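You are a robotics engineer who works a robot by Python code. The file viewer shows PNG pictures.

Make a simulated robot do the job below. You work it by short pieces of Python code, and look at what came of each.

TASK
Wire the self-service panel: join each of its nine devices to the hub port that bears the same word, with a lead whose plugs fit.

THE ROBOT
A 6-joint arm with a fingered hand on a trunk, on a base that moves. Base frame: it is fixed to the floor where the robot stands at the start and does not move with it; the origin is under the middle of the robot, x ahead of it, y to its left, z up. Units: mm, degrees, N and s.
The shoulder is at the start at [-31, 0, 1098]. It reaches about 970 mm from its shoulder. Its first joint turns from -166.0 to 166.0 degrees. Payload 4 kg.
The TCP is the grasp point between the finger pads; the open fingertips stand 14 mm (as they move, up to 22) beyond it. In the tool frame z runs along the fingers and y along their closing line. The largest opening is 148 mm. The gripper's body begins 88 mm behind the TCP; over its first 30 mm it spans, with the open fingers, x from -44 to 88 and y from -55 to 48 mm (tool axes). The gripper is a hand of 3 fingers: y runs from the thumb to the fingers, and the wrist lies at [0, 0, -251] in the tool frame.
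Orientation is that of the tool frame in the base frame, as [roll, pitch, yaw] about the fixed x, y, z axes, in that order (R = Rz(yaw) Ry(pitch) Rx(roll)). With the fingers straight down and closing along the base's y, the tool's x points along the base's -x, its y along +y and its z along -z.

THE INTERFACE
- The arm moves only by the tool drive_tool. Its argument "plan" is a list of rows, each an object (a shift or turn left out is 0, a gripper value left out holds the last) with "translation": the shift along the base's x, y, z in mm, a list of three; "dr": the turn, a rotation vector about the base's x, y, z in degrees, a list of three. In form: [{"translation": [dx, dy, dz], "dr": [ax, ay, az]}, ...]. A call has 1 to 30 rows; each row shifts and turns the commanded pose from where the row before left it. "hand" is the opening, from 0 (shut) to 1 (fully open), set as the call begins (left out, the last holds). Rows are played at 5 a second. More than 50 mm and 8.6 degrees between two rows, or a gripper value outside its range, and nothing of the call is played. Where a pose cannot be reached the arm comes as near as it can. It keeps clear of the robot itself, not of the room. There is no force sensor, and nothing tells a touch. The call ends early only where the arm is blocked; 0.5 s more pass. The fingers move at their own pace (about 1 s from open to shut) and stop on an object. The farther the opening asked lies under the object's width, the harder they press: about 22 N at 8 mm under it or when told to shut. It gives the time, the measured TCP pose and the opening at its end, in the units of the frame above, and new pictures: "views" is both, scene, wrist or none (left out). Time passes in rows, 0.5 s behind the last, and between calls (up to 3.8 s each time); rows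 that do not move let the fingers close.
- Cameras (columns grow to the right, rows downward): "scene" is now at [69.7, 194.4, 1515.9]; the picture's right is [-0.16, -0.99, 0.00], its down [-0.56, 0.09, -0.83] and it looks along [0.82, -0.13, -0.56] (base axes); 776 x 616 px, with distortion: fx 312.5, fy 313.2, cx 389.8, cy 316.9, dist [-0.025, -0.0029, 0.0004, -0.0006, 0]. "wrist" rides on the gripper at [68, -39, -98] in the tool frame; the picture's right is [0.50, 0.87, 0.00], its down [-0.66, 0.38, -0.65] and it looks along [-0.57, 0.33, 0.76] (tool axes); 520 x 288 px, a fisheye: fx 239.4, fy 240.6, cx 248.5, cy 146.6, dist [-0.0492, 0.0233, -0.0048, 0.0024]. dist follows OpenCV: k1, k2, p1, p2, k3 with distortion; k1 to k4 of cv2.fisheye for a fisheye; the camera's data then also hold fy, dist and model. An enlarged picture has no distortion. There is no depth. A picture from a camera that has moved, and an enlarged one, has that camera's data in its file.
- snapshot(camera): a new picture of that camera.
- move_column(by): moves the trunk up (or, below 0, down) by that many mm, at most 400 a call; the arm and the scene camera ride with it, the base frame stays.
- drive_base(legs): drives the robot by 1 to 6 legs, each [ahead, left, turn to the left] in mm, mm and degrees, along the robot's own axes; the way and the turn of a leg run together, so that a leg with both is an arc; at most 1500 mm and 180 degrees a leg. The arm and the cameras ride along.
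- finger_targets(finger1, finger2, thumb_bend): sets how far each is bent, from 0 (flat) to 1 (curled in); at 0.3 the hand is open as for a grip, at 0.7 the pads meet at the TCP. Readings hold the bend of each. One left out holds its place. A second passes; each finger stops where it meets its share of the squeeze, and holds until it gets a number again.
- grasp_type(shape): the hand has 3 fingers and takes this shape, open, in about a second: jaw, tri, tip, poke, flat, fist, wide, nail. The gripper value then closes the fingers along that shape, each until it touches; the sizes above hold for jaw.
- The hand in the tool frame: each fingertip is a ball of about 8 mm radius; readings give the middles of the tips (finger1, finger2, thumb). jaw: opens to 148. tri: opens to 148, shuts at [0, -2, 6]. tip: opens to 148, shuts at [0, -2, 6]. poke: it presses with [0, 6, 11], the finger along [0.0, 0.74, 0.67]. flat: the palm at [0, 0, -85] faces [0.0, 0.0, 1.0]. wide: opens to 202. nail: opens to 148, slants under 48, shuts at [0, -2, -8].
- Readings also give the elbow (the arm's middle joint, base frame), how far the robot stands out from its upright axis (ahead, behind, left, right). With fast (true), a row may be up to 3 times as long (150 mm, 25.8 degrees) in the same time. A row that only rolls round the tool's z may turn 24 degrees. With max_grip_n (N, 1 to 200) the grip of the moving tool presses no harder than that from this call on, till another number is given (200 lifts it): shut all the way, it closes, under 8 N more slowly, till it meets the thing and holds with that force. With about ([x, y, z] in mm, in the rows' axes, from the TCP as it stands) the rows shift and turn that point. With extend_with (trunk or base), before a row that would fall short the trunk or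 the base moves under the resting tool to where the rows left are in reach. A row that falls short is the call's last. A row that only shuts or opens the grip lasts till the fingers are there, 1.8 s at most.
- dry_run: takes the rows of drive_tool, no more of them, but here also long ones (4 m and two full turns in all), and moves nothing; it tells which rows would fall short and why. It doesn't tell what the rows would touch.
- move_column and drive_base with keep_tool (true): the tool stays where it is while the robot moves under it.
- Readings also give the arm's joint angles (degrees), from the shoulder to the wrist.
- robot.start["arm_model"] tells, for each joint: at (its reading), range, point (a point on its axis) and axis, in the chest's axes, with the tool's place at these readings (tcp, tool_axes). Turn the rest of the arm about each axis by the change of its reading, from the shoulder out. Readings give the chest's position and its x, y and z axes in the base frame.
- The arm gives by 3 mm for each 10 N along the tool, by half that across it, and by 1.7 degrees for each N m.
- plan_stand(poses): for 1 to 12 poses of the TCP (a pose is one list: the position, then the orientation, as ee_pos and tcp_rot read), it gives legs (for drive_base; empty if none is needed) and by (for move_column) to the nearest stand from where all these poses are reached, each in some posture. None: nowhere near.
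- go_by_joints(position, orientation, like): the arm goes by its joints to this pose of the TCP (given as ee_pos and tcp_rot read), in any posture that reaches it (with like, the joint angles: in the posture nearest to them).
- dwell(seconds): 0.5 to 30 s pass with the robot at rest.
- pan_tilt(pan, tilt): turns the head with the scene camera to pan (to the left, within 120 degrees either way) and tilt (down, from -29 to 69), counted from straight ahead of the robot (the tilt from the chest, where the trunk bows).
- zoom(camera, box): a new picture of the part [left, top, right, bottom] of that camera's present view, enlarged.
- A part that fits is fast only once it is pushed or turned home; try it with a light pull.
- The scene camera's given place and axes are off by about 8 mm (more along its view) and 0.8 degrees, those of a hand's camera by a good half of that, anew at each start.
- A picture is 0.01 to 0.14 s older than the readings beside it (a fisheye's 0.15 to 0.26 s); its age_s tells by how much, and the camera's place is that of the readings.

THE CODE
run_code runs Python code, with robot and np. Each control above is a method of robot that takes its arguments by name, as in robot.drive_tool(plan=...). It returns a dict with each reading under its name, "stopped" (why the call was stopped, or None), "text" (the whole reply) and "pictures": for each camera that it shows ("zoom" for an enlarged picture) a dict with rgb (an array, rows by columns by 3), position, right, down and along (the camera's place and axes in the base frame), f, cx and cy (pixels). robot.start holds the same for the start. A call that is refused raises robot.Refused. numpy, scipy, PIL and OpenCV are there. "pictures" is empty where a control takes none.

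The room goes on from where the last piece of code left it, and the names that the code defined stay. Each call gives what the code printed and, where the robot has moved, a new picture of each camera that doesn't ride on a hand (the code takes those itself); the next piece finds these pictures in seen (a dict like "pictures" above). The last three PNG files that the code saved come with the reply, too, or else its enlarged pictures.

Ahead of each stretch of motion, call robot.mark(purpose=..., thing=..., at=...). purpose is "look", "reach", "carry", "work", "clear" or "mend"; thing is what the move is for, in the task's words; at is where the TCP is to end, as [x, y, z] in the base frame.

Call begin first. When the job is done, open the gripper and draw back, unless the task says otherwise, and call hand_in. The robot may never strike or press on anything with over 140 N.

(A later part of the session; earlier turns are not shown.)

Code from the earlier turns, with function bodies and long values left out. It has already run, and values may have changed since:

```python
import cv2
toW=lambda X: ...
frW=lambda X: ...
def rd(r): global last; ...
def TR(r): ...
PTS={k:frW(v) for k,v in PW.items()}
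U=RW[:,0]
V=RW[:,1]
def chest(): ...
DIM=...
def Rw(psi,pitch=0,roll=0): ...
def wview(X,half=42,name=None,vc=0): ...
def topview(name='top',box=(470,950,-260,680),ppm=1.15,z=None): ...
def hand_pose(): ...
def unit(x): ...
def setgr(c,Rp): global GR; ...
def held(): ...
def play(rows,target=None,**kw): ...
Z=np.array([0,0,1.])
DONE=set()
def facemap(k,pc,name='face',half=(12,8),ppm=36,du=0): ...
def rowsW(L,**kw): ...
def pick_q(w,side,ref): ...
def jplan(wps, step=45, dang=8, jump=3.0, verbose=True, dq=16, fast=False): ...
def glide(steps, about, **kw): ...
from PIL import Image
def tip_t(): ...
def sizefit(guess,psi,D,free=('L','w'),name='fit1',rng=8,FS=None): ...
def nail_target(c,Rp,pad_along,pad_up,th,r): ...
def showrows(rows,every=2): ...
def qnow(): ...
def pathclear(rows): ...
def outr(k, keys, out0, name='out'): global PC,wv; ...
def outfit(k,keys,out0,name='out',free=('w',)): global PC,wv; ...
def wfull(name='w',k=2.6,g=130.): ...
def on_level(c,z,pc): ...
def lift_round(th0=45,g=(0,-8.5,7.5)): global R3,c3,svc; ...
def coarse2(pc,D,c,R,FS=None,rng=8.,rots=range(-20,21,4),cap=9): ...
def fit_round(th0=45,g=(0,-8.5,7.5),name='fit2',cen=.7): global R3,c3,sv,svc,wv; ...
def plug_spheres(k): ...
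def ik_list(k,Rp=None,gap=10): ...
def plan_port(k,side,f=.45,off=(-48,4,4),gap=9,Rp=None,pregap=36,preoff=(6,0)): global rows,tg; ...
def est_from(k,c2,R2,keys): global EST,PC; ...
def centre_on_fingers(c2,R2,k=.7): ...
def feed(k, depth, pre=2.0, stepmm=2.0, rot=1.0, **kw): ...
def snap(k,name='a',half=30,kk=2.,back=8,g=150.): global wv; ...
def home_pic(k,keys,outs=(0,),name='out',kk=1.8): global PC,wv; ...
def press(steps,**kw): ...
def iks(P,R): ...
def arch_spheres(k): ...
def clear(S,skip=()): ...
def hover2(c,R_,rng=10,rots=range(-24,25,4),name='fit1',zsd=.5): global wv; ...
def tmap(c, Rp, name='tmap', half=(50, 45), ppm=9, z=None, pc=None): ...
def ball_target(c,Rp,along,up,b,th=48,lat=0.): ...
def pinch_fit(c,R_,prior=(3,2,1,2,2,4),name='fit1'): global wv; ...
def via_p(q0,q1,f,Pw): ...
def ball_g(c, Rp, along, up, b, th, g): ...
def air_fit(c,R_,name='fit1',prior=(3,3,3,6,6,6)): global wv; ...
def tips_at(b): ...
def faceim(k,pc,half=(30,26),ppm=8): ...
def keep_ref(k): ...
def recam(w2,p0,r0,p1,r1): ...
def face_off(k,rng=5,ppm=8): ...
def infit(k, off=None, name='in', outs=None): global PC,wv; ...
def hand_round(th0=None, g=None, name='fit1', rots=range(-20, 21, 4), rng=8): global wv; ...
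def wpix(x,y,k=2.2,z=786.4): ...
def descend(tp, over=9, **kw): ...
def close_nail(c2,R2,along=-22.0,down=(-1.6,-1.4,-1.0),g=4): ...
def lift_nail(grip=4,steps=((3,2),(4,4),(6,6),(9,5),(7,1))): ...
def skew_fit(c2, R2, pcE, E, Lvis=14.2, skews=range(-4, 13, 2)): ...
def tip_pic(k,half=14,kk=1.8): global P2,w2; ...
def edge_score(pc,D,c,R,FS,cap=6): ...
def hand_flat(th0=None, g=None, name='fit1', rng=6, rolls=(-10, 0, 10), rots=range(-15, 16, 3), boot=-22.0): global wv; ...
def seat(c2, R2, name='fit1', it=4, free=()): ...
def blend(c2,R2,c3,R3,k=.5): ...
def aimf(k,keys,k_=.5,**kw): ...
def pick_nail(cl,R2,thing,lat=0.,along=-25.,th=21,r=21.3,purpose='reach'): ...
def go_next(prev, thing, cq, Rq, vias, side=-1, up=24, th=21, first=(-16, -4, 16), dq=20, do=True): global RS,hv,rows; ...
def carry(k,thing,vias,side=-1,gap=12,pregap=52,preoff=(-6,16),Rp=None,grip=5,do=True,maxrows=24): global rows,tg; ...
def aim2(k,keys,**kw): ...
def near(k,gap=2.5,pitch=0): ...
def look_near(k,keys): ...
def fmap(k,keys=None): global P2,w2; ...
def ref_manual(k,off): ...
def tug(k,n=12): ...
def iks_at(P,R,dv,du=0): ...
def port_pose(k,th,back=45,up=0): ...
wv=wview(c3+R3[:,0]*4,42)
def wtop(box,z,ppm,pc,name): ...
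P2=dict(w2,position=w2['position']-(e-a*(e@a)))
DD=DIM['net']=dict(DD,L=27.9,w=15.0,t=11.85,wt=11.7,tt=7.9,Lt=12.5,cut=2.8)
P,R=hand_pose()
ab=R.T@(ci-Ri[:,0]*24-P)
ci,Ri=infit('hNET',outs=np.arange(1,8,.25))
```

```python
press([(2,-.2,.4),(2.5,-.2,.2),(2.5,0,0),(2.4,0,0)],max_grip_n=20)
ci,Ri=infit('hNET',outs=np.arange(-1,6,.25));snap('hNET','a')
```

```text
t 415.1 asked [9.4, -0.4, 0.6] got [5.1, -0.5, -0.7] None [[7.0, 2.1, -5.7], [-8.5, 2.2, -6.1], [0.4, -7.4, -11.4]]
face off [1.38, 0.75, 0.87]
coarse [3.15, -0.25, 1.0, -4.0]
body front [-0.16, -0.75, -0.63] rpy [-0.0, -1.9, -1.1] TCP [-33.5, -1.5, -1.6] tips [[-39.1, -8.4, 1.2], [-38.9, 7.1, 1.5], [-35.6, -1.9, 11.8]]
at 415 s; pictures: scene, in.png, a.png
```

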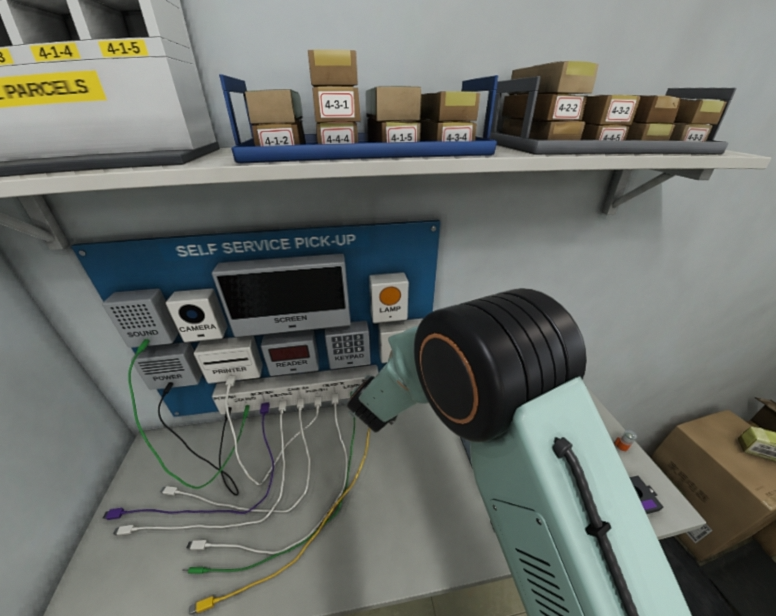

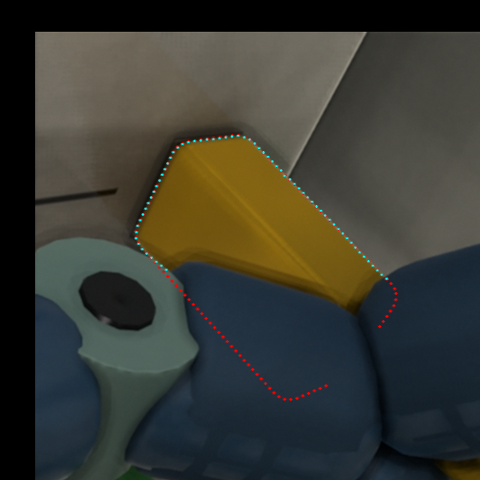

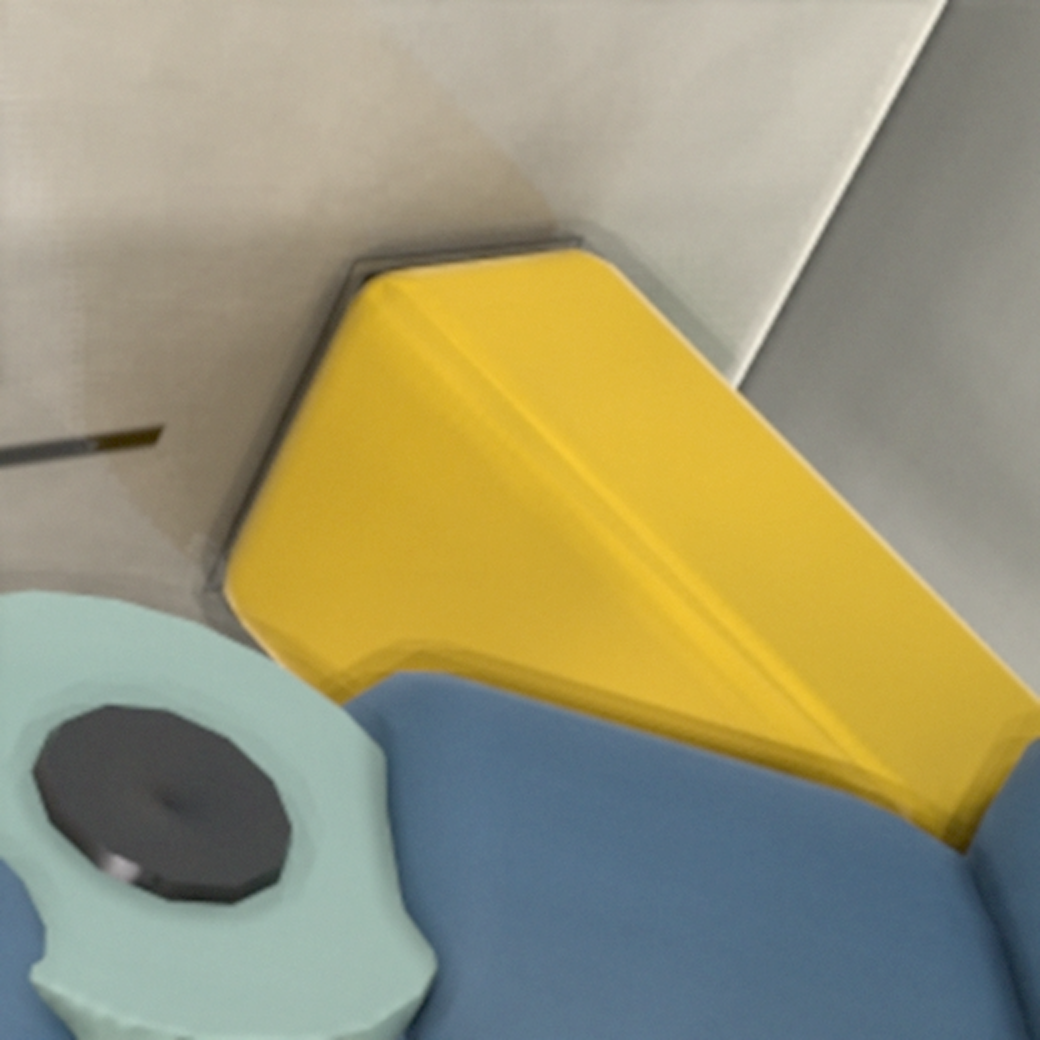

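```python
tug('hNET',12.5);snap('hNET','a');print(len(DONE))
topview(box=(470,950,-100,680),ppm=1.5)
```

```text
t 416.3 asked [-12.5, 0.0, 0.0] got [-2.7, 0.6, 1.7] None [[6.9, 0.1, -4.4], [-8.3, -0.4, -5.1], [0.1, -9.5, -8.5]]
face off [1.88, 2.38, 0.84]
coarse [2.98, 0.0, 3.0, -1.0]
body front [-0.58, -1.03, -0.36] rpy [0.1, 0.4, 0.1] TCP [-36.7, -1.9, -1.0] tips [[-40.0, -8.7, 2.2], [-39.6, 6.5, 3.1], [-35.4, -2.1, 11.7]]
12
at 416 s; pictures: scene, in.png, a.png, top.png
```

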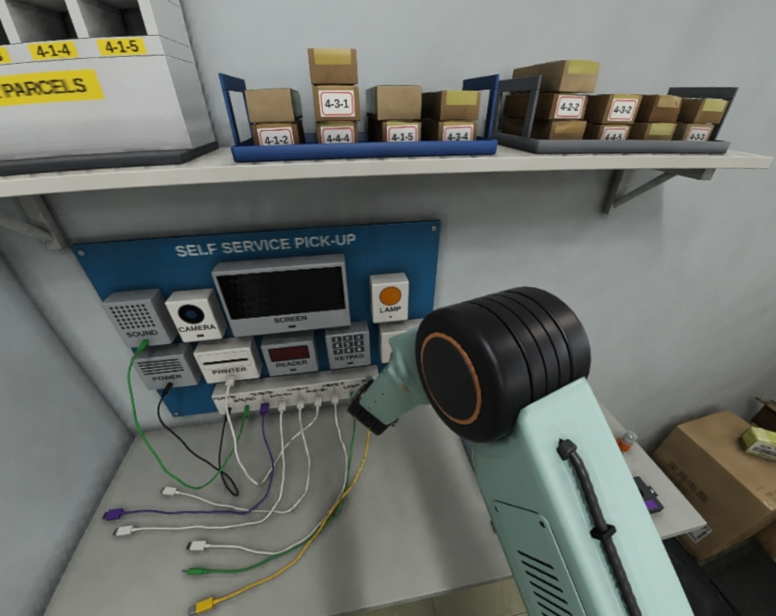

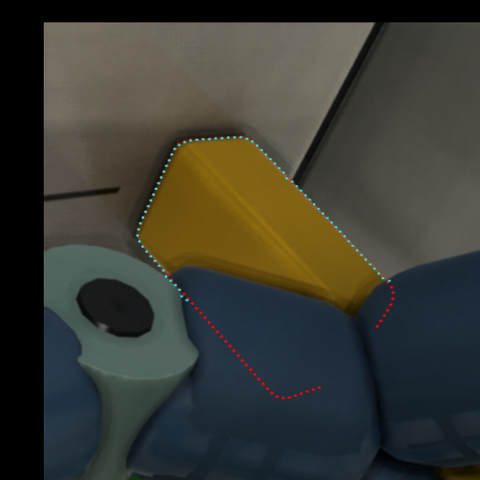

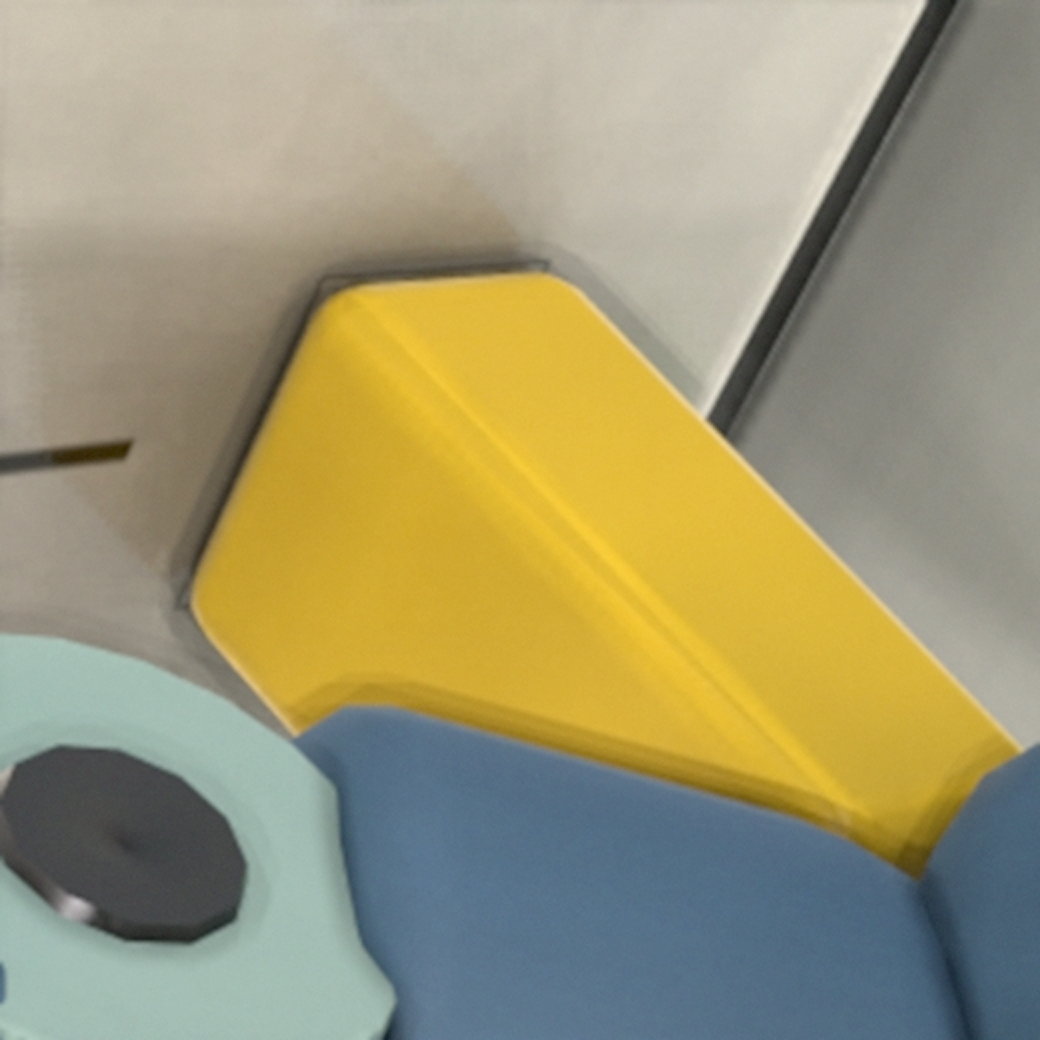

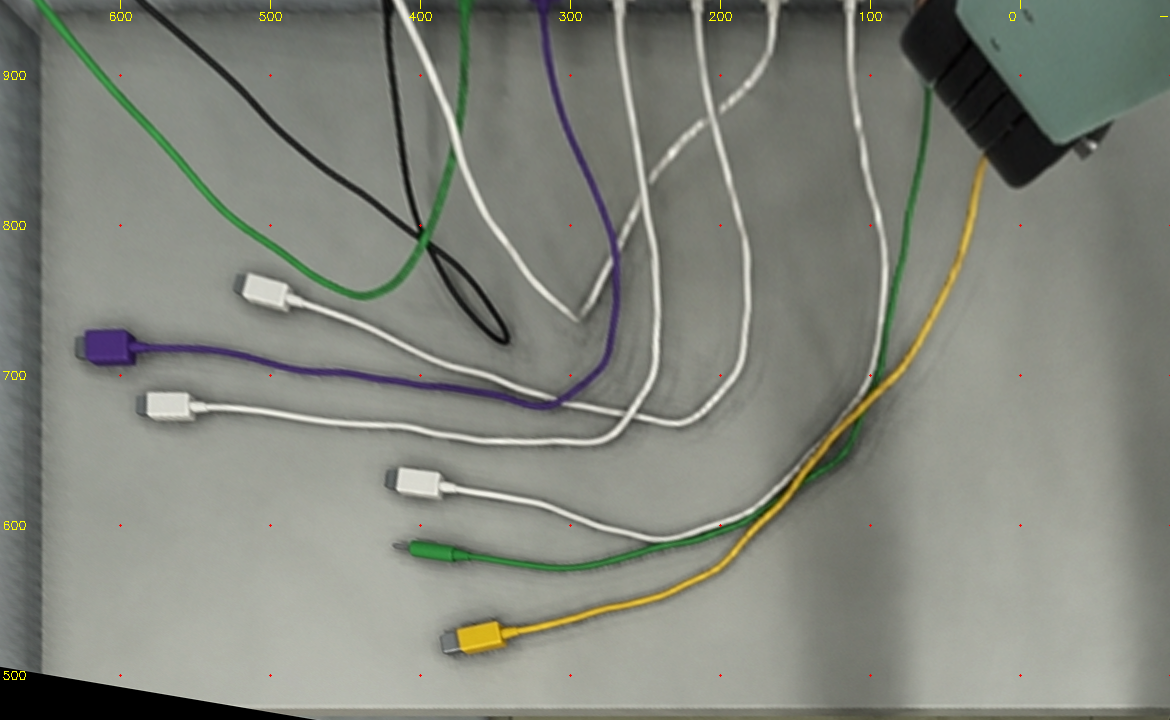

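```python
cy,Ry_,_=sizefit((526,360),98,DD,free=())
DV=300.;RS=(15,15,15)
hv=nail_target(cy,Ry_,-26.5,24,24,21.3);mid=(hv[0]-V*DV+Z*55,hv[1]);q0=qnow();q1=pick_q(mid,1,q0);print(q0,q1);p0=toW(hand_pose()[0])
rows=jplan([via_p(q0,q1,.02,p0+(-16,-4,16)),via_p(q0,q1,.15,(775,0,935)),via_p(q0,q1,.6,(630,10,915)),(*mid,1)],dq=20);print(pathclear(rows));showrows(rows)
```

```text
fit c [524.14, 357.31, 784.84] rpy [-0.0, -0.1, 101.5] {} n [189] sd [0.03, 0.04, 0.05, 0.28, 0.1, 0.15]
[-18.44  33.6    0.   106.51  59.93 -18.67 135.57] [-13.58  19.02   0.   136.26  57.47  26.24  38.45]
rows 17 max 39 7.3 clear {'hub': 10.2, 'low': 17.4, 'plugs': -0.2, 'arch': 3.1} q [[-18, 34, 107, 60, -19, 136], [-18, 30, 110, 60, -18, 134], [-17, 20, 120, 60, -12, 121], [-14, 11, 135, 58, 8, 77], [-14, 19, 136, 57, 26, 38]]
path [[852, 17, 890], [807, 5, 926], [757, -3, 934], [714, -6, 930], [665, 6, 921], [635, 11, 916], [607, 21, 905], [574, 31, 886], [536, 41, 866]]
dry: every row is in reach
{'hub': 14.6, 'low': 19.4, 'up': 107.8, 'wall': 63.1, 'shelf': 275.0, 'table': 77.2, 'lwall': 581.7, 'tray': 185.1, 'strip': 215.0, 'tab': 219.2, 'plugs': 3.9, 'arch': 6.6}
[([883, 13, 916], [1, -12, 0]), ([825, 10, 944], [-4, -8, 12]), ([776, 15, 937], [-8, -2, 25]), ([730, 22, 928], [-11, 3, 38]), ([680, 42, 916], [-5, 6, 47]), ([643, 57, 908], [-6, 8, 62]), ([601, 71, 891], [-4, 9, 76]), ([554, 82, 872], [0, 8, 91]), ([517, 89, 859], [2, 6, 102])]
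at 416 s; pictures: scene, fit1.png
```

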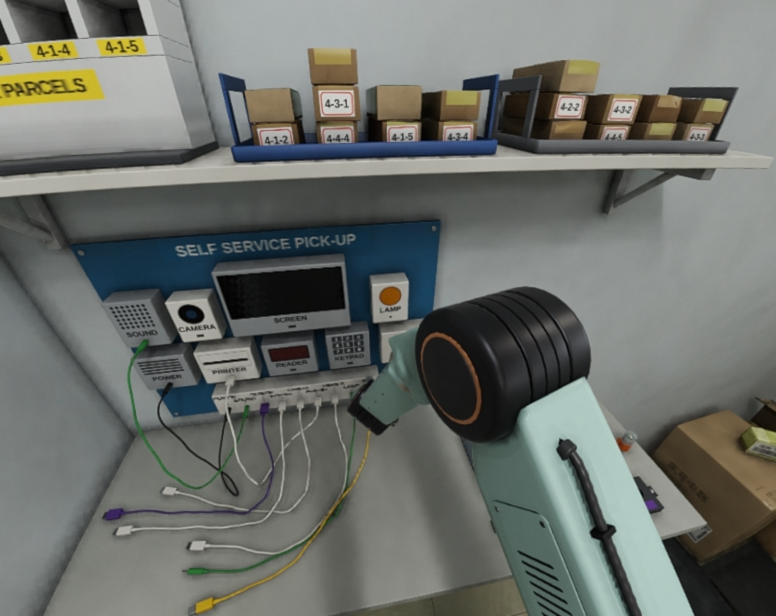

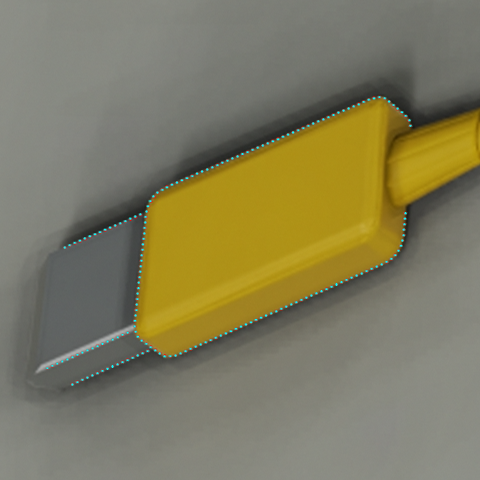

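```python
P=TR(last)[0]+np.sum([x['translation'] for x in rows[:3]],0)
robot.mark(purpose='clear',thing='yellow lead at the hub port NET',at=P.round().tolist());play(rows[:3],hand=.09)
robot.mark(purpose='reach',thing='yellow lead, left plug',at=hv[0].round().tolist());r=play(rows[3:],mid,hand=.18);RS=(21,21,21)
assert r['stopped'] is None and qnow()[5]>0
r=rd(robot.drive_base(legs=[[0,DV,0]]));print(r['stopped'],toW(r['ee_pos']),toW(chest()[0]),r['stands out'],r['robot x, y, heading'])
c2,R2=hover2(cy,Ry_,zsd=3,name='fit1',rng=14)
```

```text
t 417.4 at [780.52  -0.5  935.8 ] q [-17.  21. 120.  57. -13. 124.] bend [0.71, 0.72, 0.6]
t 420.7 at [525.53  43.19 860.5 ] err [-1.3  -0.88 -0.37] [-0.04, -0.31, 0.18] q [-14.  19. 137.  58.  26.  37.] bend [0.68, 0.68, 0.56]
None [518.75 347.18 859.6 ] [ 183.37  162.84 1103.  ] [374.0, 293.0, 350.0, 260.0] [271.3, 125.1, -7.9]
fit c [521.45, 361.37, 784.86] rpy [-0.0, 0.0, 104.0] {} n [149] sd [0.16, 0.06, 0.42, 0.46, 0.46, 0.26]
tips in plug [[-25.7, -11.5, 78.9], [-25.2, 24.7, 77.8]] seen - expected [-2.7, 4.1, 0.0]
at 424 s; pictures: scene, fit1.png
```

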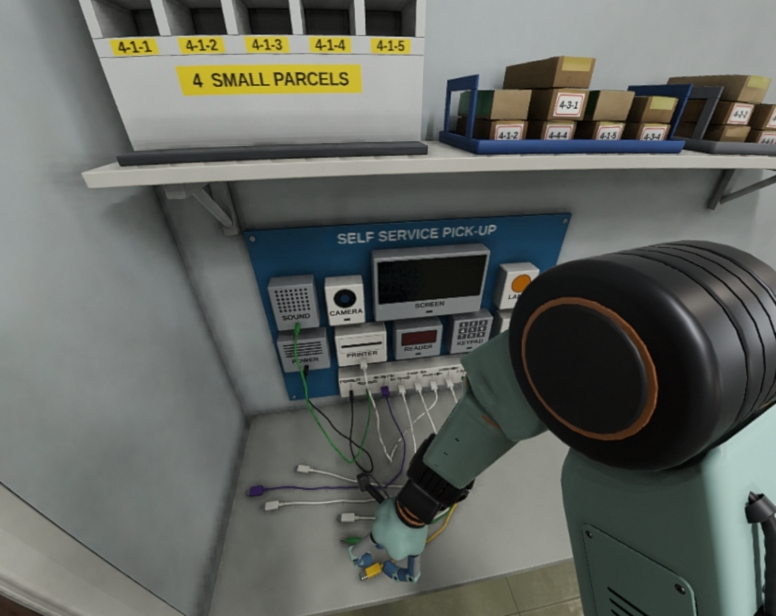

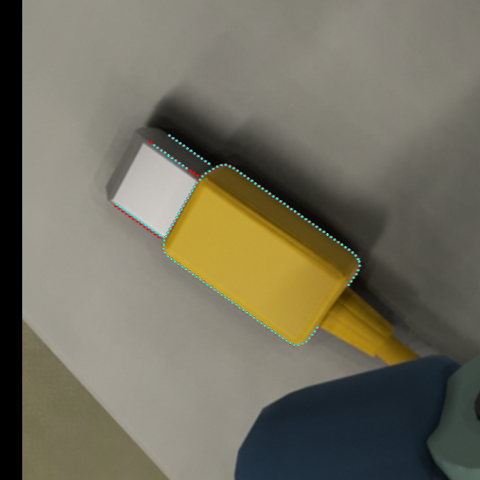

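```python
cl=on_level(c2,784.8,wv)
c4,R4=pick_nail(cl,R2,'yellow lead, left plug',lat=0,along=-28.6,th=23.5)
```

```text
t 425.4 at [525.4, 344.9, 786.2] left [-0.2, 1.3, -1.8] None
fit c [522.56, 357.09, 786.27] rpy [-0.1, -0.0, 103.9] {} n [108] sd [0.15, 0.04, 0.22, 0.45, 0.47, 0.34]
tips in plug [[-24.4, -18.2, 3.8], [-24.9, 18.5, 3.5]] seen - expected [1.1, -4.3, 1.5]
Traceback (most recent call last):
  File "code424", line 2, in <module>
    c4,R4=pick_nail(cl,R2,'yellow lead, left plug',lat=0,along=-28.6,th=23.5)
          ~~~~~~~~~^^^^^^^^^^^^^^^^^^^^^^^^^^^^^^^^^^^^^^^^^^^^^^^^^^^^^^^^^^
  File "code350", line 4, in pick_nail
    P,R=hand_pose();m=((tip_t()[:2]@R.T+P-c2)@R2).mean(0);assert abs(m[0]-along)<3 and abs(m[1]-lat)<3.5,m
                                                                 ^^^^^^^^^^^^^^^^^^^^^^^^^^^^^^^^^^^^^^^
AssertionError: [-24.62   0.15   3.65]
at 425 s; pictures: scene, 3754_zoom.png
```

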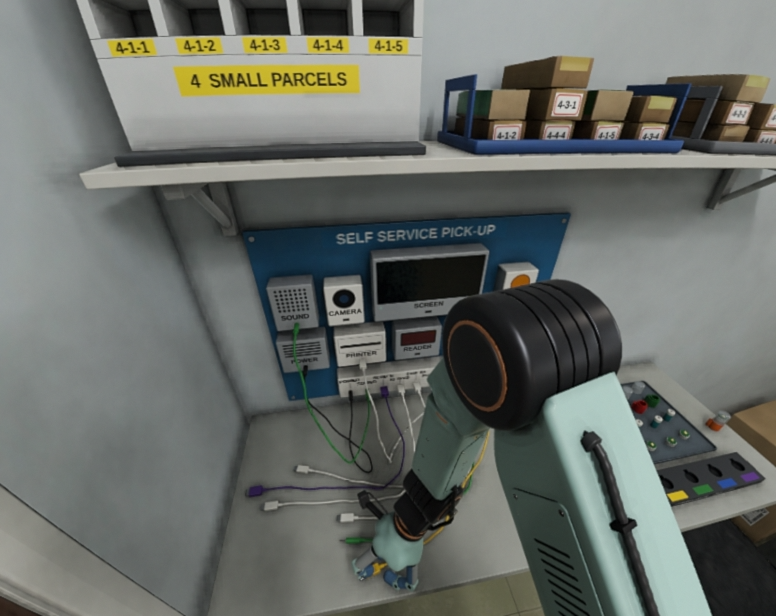

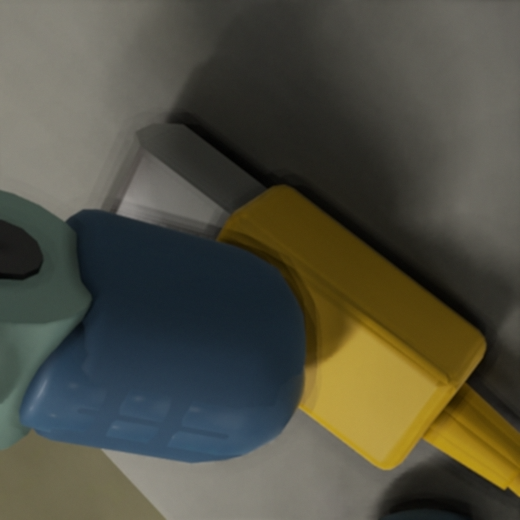

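```python
c3=frW(np.array([522.56,357.09,786.27]));R3=Rw(103.9);d=toW(R3[:,0])
rowsW([-3*d+[0,0,-.8],-1*d+[0,0,-2.3],(0,0,-1.9)]+[(0,0,0)]*3,hand=0,max_grip_n=4);print(tip_t().tolist(),toW(hand_pose()[0]))
c4,R4=pinch_fit(c3,R3,name='fit0')
```

```text
t 426.8 None [0.73, 0.74, 0.56]
[[10.3, 5.0, -7.4], [-8.2, 5.7, -9.1], [0.1, -19.2, -11.3]] [526.96 339.91 782.56]
fit c [523.12, 356.18, 784.8] rpy [-0.1, -0.9, 103.6] {} n [98] sd [0.19, 0.07, 0.31, 1.03, 1.0, 0.65]
tips in plug [[-24.1, -10.3, 2.9], [-25.6, 8.2, 4.2]] th_eff 22.7 skew 0.4
at 427 s; pictures: scene, fit0.png
```

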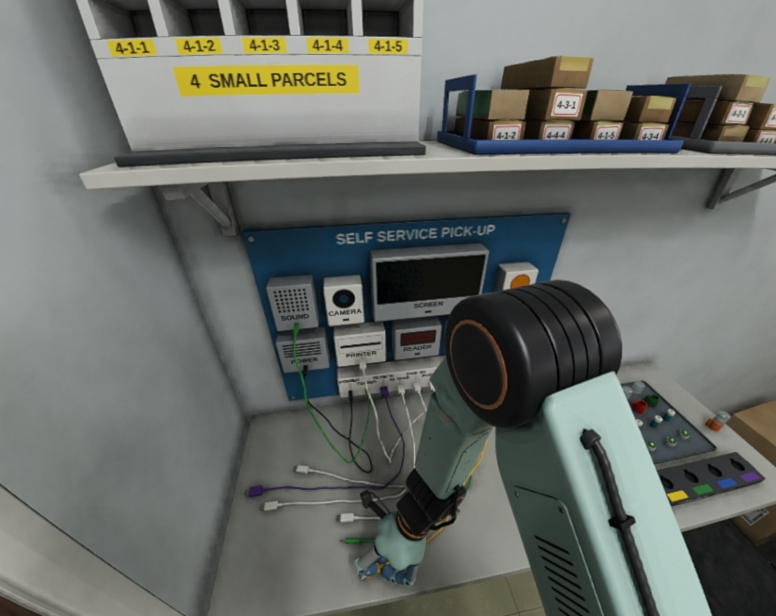

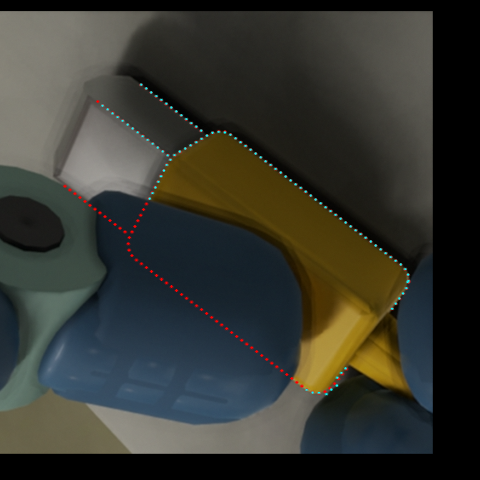

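```python
lift_nail();RS=(9,9,14)
c2,R2=hand_flat(32,(0,-16,8),name='fit0');c3,R3=seat(c2,R2,name=None);setgr(*blend(c2,R2,c3,R3));print(toW(held()[0]))
KEYS=['dNET'];print(ik_list('dNET',Rw(0,0)))
VI=[(.15,(540,300,875)),(.45,(585,150,960)),(.8,(680,-40,1005))]
carry('dNET','yellow lead, left plug',VI,side=1,gap=14,Rp=Rw(0,0),do=False)
```

```text
428.3 [[7.1, 3.1, -8.2], [-8.5, 2.6, -8.9], [0.2, -17.5, -8.9]] [527.19 339.19 806.4 ]
fit c [521.71, 354.86, 810.9] rpy [-3.9, -12.3, 102.4] {} n [100] sd [0.2, 0.15, 0.27, 1.06, 0.54, 0.76]
score 5.44 in tool [-0.99, -15.45, 8.38] th_eff 29.1 skew 1.5 roll -4.3 tips in plug [[-24.0, -9.1, 4.8], [-24.4, 6.4, 6.8], [-6.6, -2.6, 16.0]]
fit c [522.73, 354.24, 812.1] rpy [-4.2, -10.7, 103.3] {} n [95] sd [0.11, 0.11, 0.16, 1.06, 0.54, 0.76]
seated: in tool [-0.16, -15.6, 6.92] th_eff 30.7 skew 0.7 roll -4.4 tips in plug [[-23.7, -7.8, 2.9], [-23.8, 7.7, 4.9], [-6.4, -1.6, 14.5]] score 5.26
[522.22 354.55 811.5 ]
[[30, 29, 88, 39, 36, 124], [30, 29, 87, -141, -36, -56]]
rows 18 max 42 7.5 clear {'low': 20.1, 'up': 38.5, 'table': 18.9} q [[-1, 36, 131, 74, 42, 7], [4, 22, 137, 69, 41, 23], [24, 4, 138, 59, 40, 57], [37, 11, 116, 48, 38, 97], [33, 24, 95, 42, 37, 119], [30, 29, 88, 39, 36, 124]]
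path [[527, 339, 806], [533, 312, 861], [566, 259, 911], [585, 198, 948], [584, 146, 960], [605, 84, 967], [643, 11, 986], [695, -51, 1010], [772, -83, 1012], [831, -81, 993]]
dry: every row is in reach
[([520, 374, 835], [-3, -11, 100]), ([552, 331, 894], [-2, -7, 85]), ([591, 270, 936], [-4, -4, 71]), ([611, 206, 961], [-3, -2, 56]), ([622, 148, 961], [0, 1, 42]), ([662, 67, 975], [0, 3, 27]), ([707, -11, 998], [-1, 3, 15]), ([775, -67, 1015], [-1, 1, 4]), ([856, -86, 1003], [0, 0, 0]), ([874, -80, 994], [0, 0, 0])]
{'hub': 95.2, 'low': 20.1, 'up': 38.5, 'wall': 68.6, 'shelf': 173.1, 'table': 25.5, 'lwall': 306.6, 'tray': 188.8, 'strip': 243.9, 'tab': 262.2, 'plugs': 123.9, 'arch': 126.2}
at 428 s; pictures: scene, fit0.png
```

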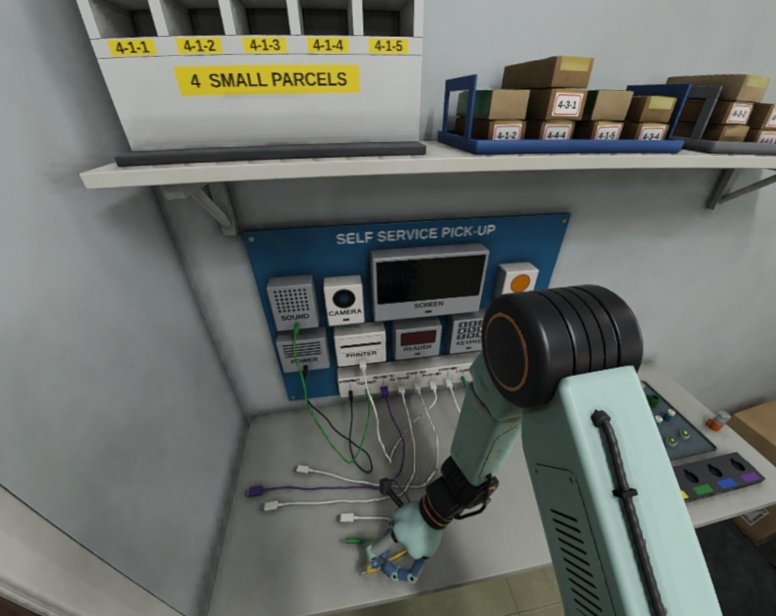

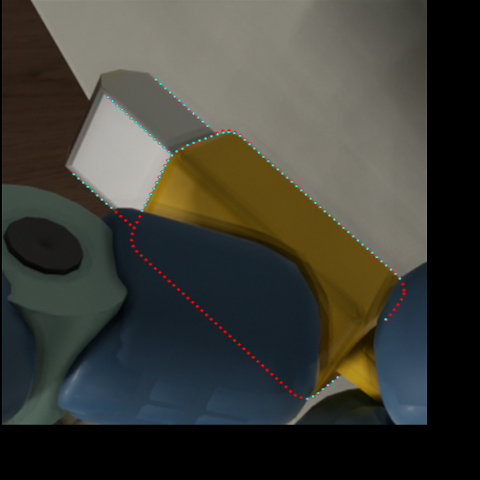

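```python
carry('dNET','yellow lead, left plug',VI,side=1,gap=14,Rp=Rw(0,0),grip=6)
c4,R4=aim2('dNET',KEYS);keep_ref('dNET');snap('dNET','a',half=40,back=14)
```

```text
rows 18 max 42 7.5 clear {'low': 20.1, 'up': 38.5, 'table': 18.9} q [[-1, 36, 131, 74, 42, 7], [4, 22, 137, 69, 41, 23], [24, 4, 138, 59, 40, 57], [37, 11, 116, 48, 38, 97], [33, 24, 95, 42, 37, 119], [30, 29, 88, 39, 36, 124]]
path [[527, 339, 806], [533, 312, 861], [566, 259, 911], [585, 198, 948], [584, 146, 960], [605, 84, 967], [643, 11, 986], [695, -51, 1010], [772, -83, 1012], [831, -81, 993]]
dry: every row is in reach
t 432.4 at [831.86 -81.04 994.3 ] err [1.34 0.21 1.65] [-0.06, -0.11, 0.14] q [ 30.  29.  88.  39.  36. 124.] bend [0.74, 0.74, 0.6]
[[9.0, 0.9, -7.0], [-8.7, 1.3, -6.7], [-0.5, -11.9, -10.9]]
fit c [853.01, -78.42, 993.67] rpy [3.7, -4.1, 1.5] {} n [104] sd [0.19, 0.24, 0.35, 0.61, 1.17, 0.85]
score 5.38 in tool [-2.87, -18.61, 11.33] th_eff 26.1 skew -0.6 roll -0.6 tips in plug [[-25.7, -11.7, 7.8], [-25.8, 6.0, 7.5], [-15.8, -2.4, 17.0]]
ports [('dNET', 44)] corr [0.27, -0.47, 0.53, 0.14, 0.01, 0.38] bias 0.26 rms 0.31
tip - port [-8.21, 2.54, 0.21] rpy [3.6, -3.9, 1.2]
fit c [851.21, -81.17, 997.26] rpy [4.3, -2.4, 2.4] {} n [96] sd [0.12, 0.12, 0.19, 0.57, 1.08, 0.81]
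seated: in tool [-0.44, -18.91, 7.13] th_eff 27.8 skew -1.3 roll 0.1 tips in plug [[-24.3, -8.9, 3.3], [-24.1, 8.8, 2.8], [-14.6, 0.4, 12.7]] score 5.14
ports [('dNET', 44)] corr [0.23, -0.45, 0.55, 0.16, 0.03, 0.38] bias 0.26 rms 0.33
tip - port [-9.98, 0.24, 3.03] rpy [4.2, -2.3, 2.1]
ports [('dNET', 44)] corr [0.28, -0.45, 0.55, 0.15, 0.01, 0.39] bias 0.26 rms 0.32
tip - port [-9.09, 1.39, 1.62] rpy [3.9, -3.1, 1.6]
at 432 s; pictures: scene, fit0.png, a.png
```

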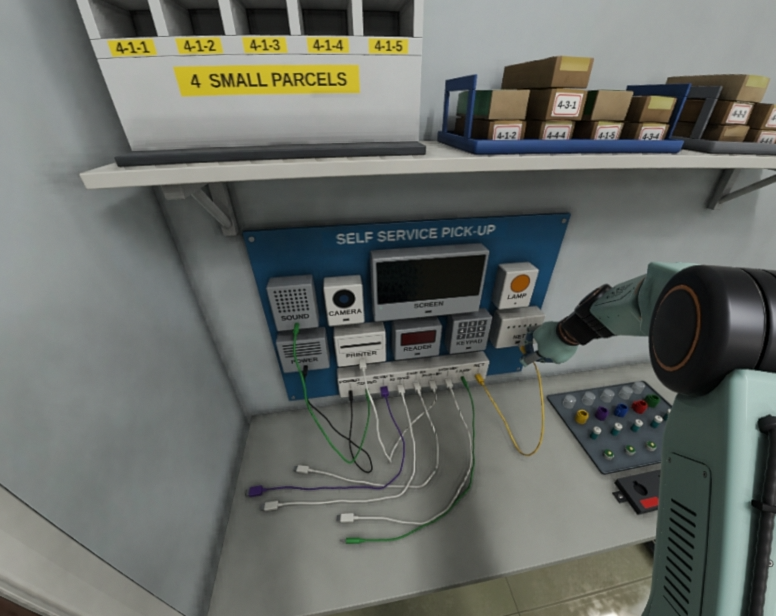

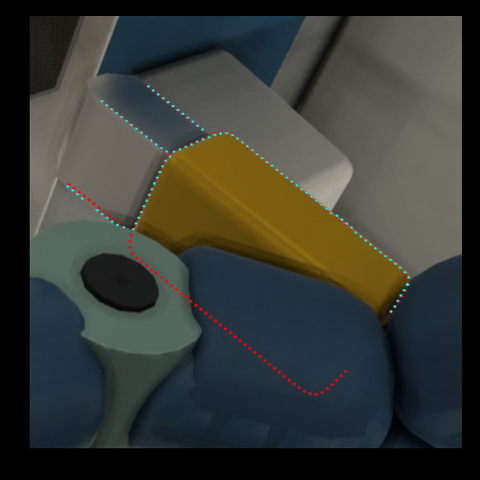

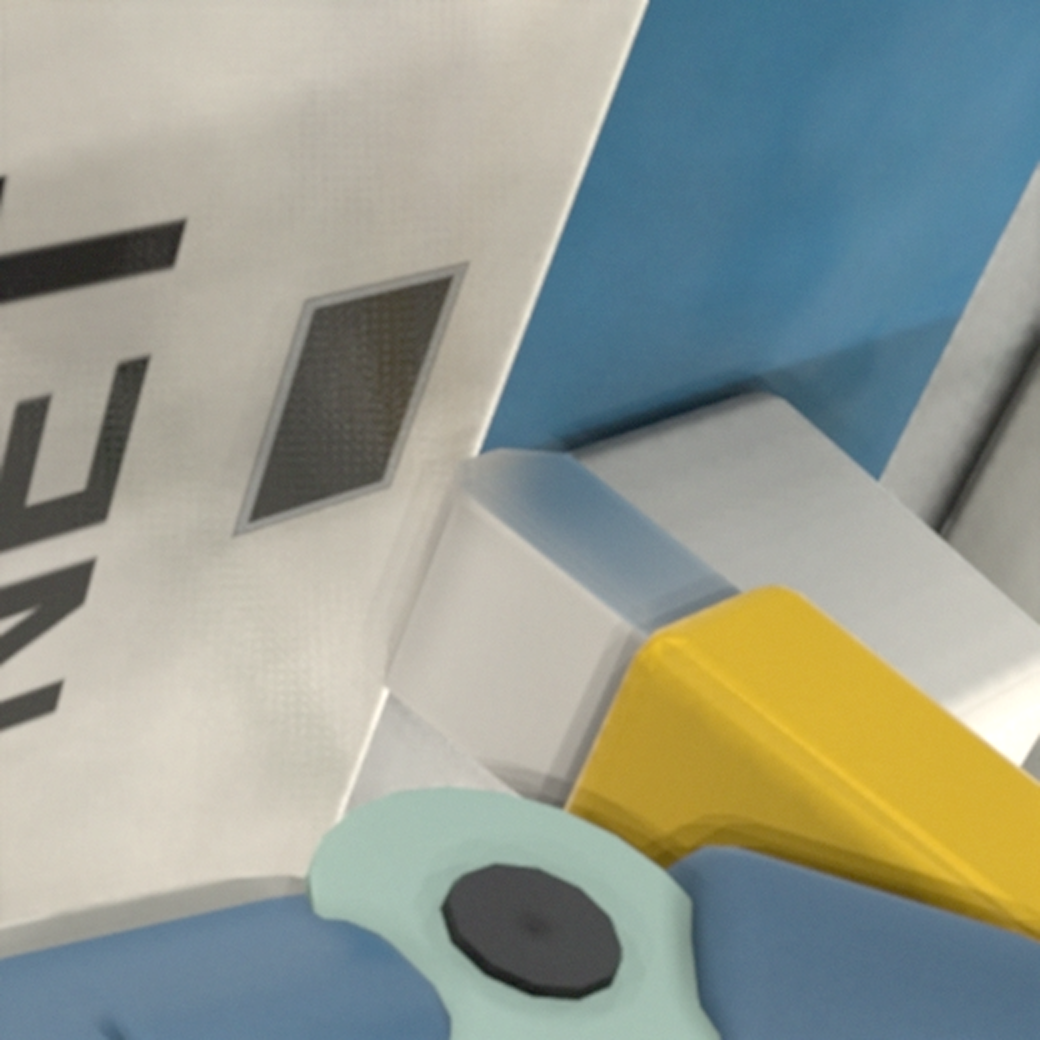

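```python
c2,R2=hand_flat(name=None,rolls=(0,),rng=3,rots=range(-6,7,3));c3,R3=seat(c2,R2,name=None);c4,R4=blend(c2,R2,c3,R3,.85);est_from('dNET',c4,R4,KEYS)
near('dNET',gap=3,pitch=-1);c4,R4=look_near('dNET',KEYS)
def mirror(k,gain=3.2,lo=12,half=(10,9),n=4):
    global P2
    off=face_off(k);w2=wview(PTS[k]-U*2+Z*1,12);e=V*off[0]+Z*off[1];a=unit(PTS[k]-w2['position']);P2=dict(w2,position=w2['position']-(e-a*(e@a)))
    acc=np.mean([w2['rgb'].astype(float)]+[wview(PTS[k]-U*2+Z*1,12)['rgb'].astype(float) for i in range(n-1)],0)
    facemap(k,dict(P2,rgb=(np.clip(acc-lo,2,None)/110)**.5*150),half=half,ppm=45);print('face off',np.round(off,2).tolist(),'per mm',(toW(a)[1:]/toW(a)[0]).round(2).tolist())
    Image.fromarray(cv2.resize(np.clip(255*(acc/150.)**.6,0,255).astype(np.uint8),None,fx=1.8,fy=1.8,interpolation=cv2.INTER_CUBIC)).save('a.png')
mirror('dNET')
```

```text
fit c [853.08, -78.34, 993.59] rpy [3.6, -4.0, 1.6] {} n [105] sd [0.19, 0.24, 0.35, 0.61, 1.14, 0.83]
score 5.36 in tool [-2.94, -18.63, 11.44] th_eff 26.2 skew -0.6 roll -0.6 tips in plug [[-25.8, -11.8, 7.8], [-25.8, 5.9, 7.5], [-15.9, -2.5, 17.0]]
fit c [851.22, -81.17, 997.28] rpy [4.3, -2.4, 2.4] {} n [96] sd [0.12, 0.12, 0.19, 0.57, 1.1, 0.82]
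seated: in tool [-0.44, -18.92, 7.11] th_eff 27.8 skew -1.3 roll 0.1 tips in plug [[-24.3, -8.9, 3.2], [-24.1, 8.8, 2.8], [-14.6, 0.4, 12.7]] score 5.16
ports [('dNET', 44)] corr [0.25, -0.46, 0.55, 0.15, 0.02, 0.38] bias 0.27 rms 0.33
tip - port [-9.69, 0.58, 2.6] rpy [4.1, -2.5, 1.9]
t 433.4 asked [6.6, 0.9, -1.3] [-4.2, 1.4, -2.0] got [5.6, 1.3, -1.8] None [[9.0, 0.9, -7.0], [-8.7, 1.3, -6.7], [-0.5, -11.9, -10.9]]
fit c [858.74, -77.75, 991.02] rpy [-0.6, -3.1, -0.6] {} n [106] sd [0.19, 0.21, 0.37, 0.69, 1.15, 0.73]
score 5.01 in tool [-3.03, -18.7, 11.47] th_eff 25.6 skew -0.1 roll -0.6 tips in plug [[-25.7, -12.1, 8.1], [-25.9, 5.6, 7.8], [-15.8, -2.7, 17.2]]
fit c [856.71, -80.48, 995.33] rpy [0.0, -1.0, 0.3] {} n [96] sd [0.12, 0.1, 0.2, 0.65, 1.02, 0.69]
seated: in tool [-0.28, -19.02, 6.72] th_eff 27.7 skew -1.0 roll 0.0 tips in plug [[-24.2, -8.9, 2.9], [-24.1, 8.8, 2.4], [-14.5, 0.5, 12.3]] score 4.96
ports [('dNET', 31)] corr [-0.32, -0.73, 0.3, 0.21, -0.04, 0.25] bias 0.26 rms 0.41
tip - port [-2.72, 0.94, -0.76] rpy [-0.4, -2.1, -0.5]
per mm of gap [1.13, -1.57] model end on map [4.01, -5.04]
{'hub': 87.7, 'low': 13.6, 'up': 36.0, 'wall': 62.1, 'shelf': 174.8, 'table': 209.3, 'lwall': 694.4, 'tray': 192.0, 'strip': 283.8, 'tab': 315.1, 'plugs': 120.4, 'arch': 124.4}
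face off [1.88, -0.75, 0.89] per mm [1.11, -1.56]
at 434 s; pictures: scene, fit0.png, face.png, a.png
```

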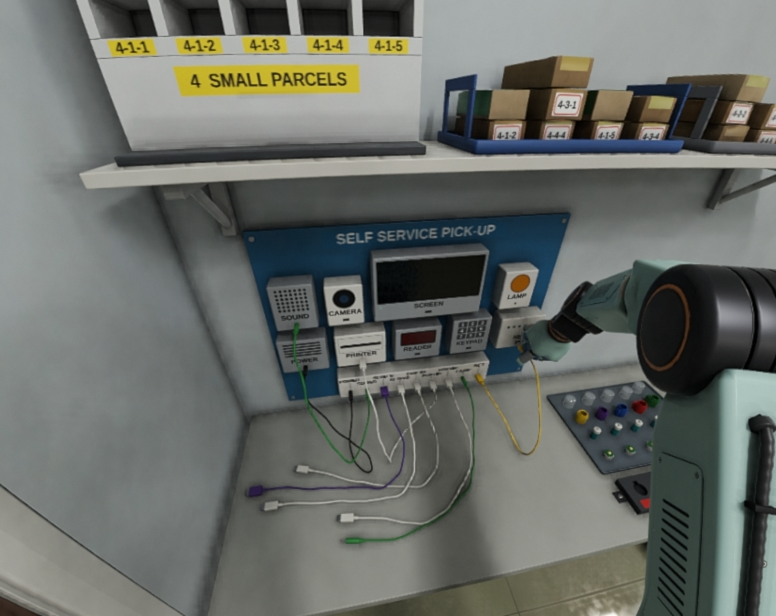

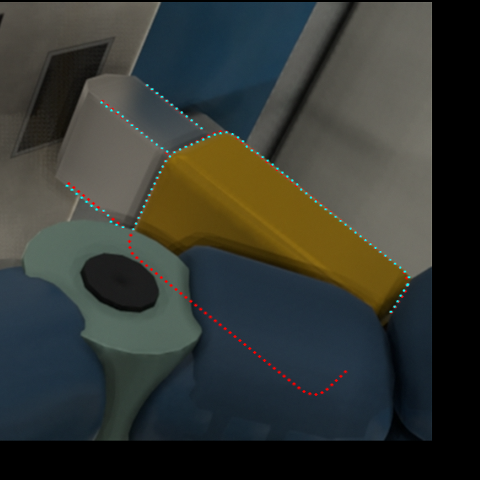

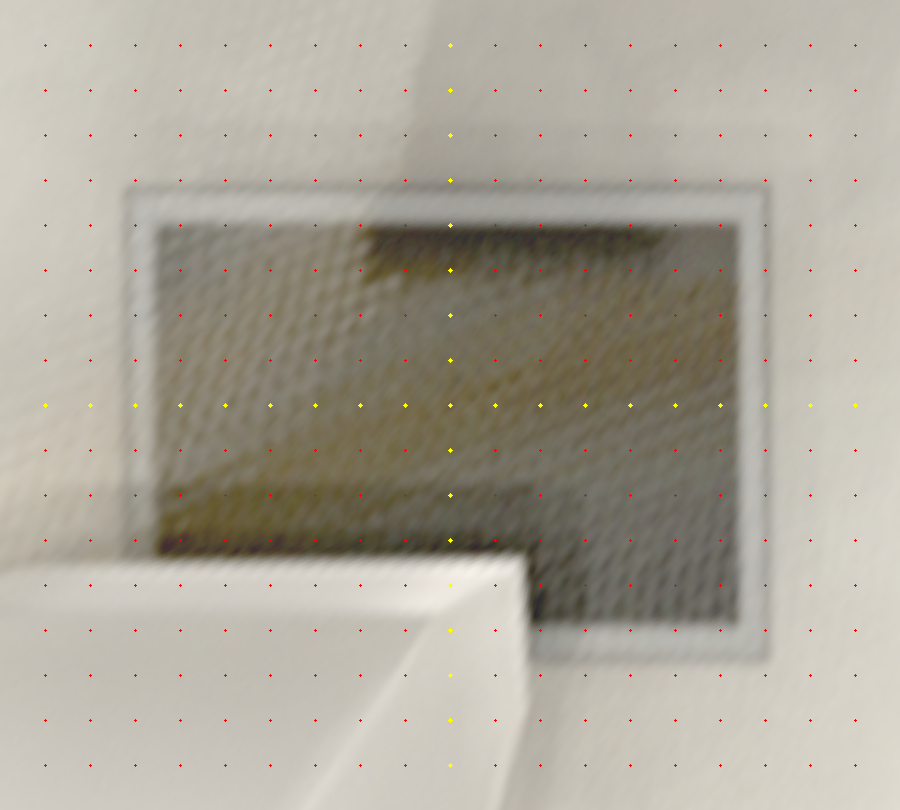

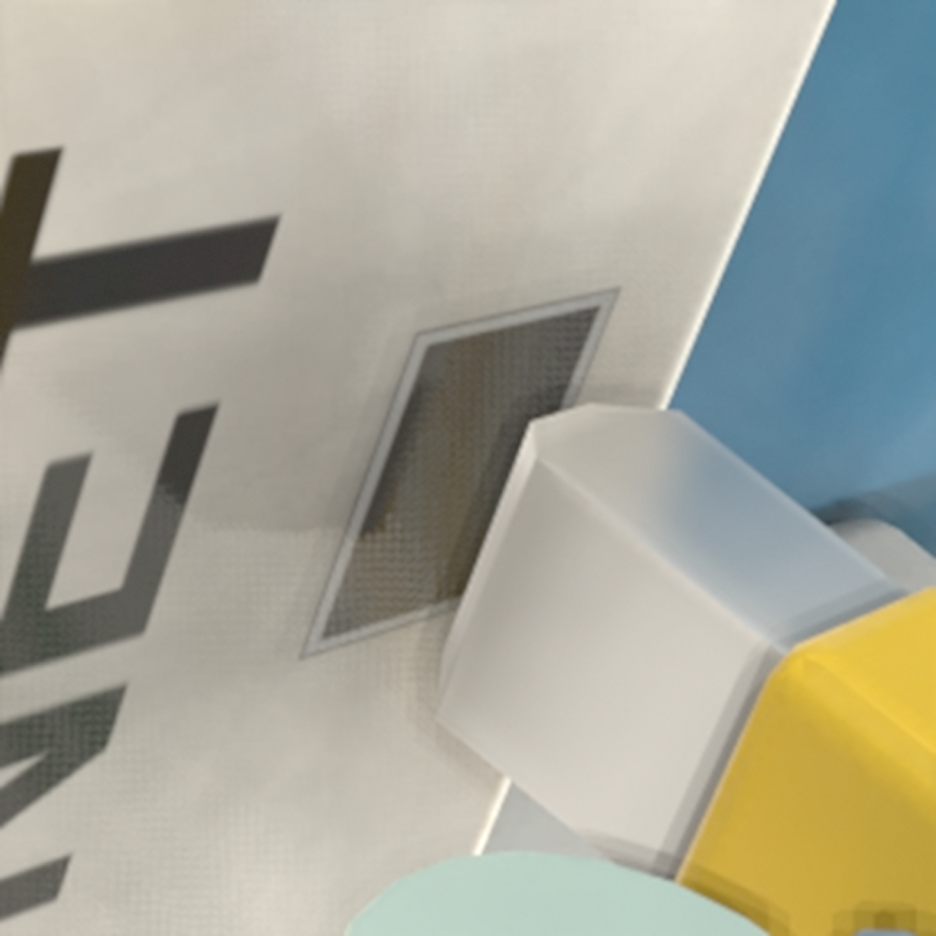

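```python
press([(2,0,0),(2.7,0,0),(2.7,0,0)]);ci,Ri=infit('dNET',outs=np.arange(6,12,.25));snap('dNET','a')
```

```text
t 434.5 asked [7.4, 0.0, 0.0] got [7.9, 0.1, 0.3] None [[9.0, 0.9, -7.0], [-8.7, 1.3, -6.7], [-0.5, -11.9, -10.9]]
face off [-1.38, 3.75, 0.84]
coarse [3.48, 9.75, -1.0, -3.0]
body front [-9.83, 0.31, -0.47] rpy [-0.8, -2.8, -0.9] TCP [-45.0, -0.5, -2.6] tips [[-49.2, -9.4, 3.1], [-49.2, 8.3, 2.7], [-39.8, -0.0, 12.7]]
at 434 s; pictures: scene, in.png, a.png
```

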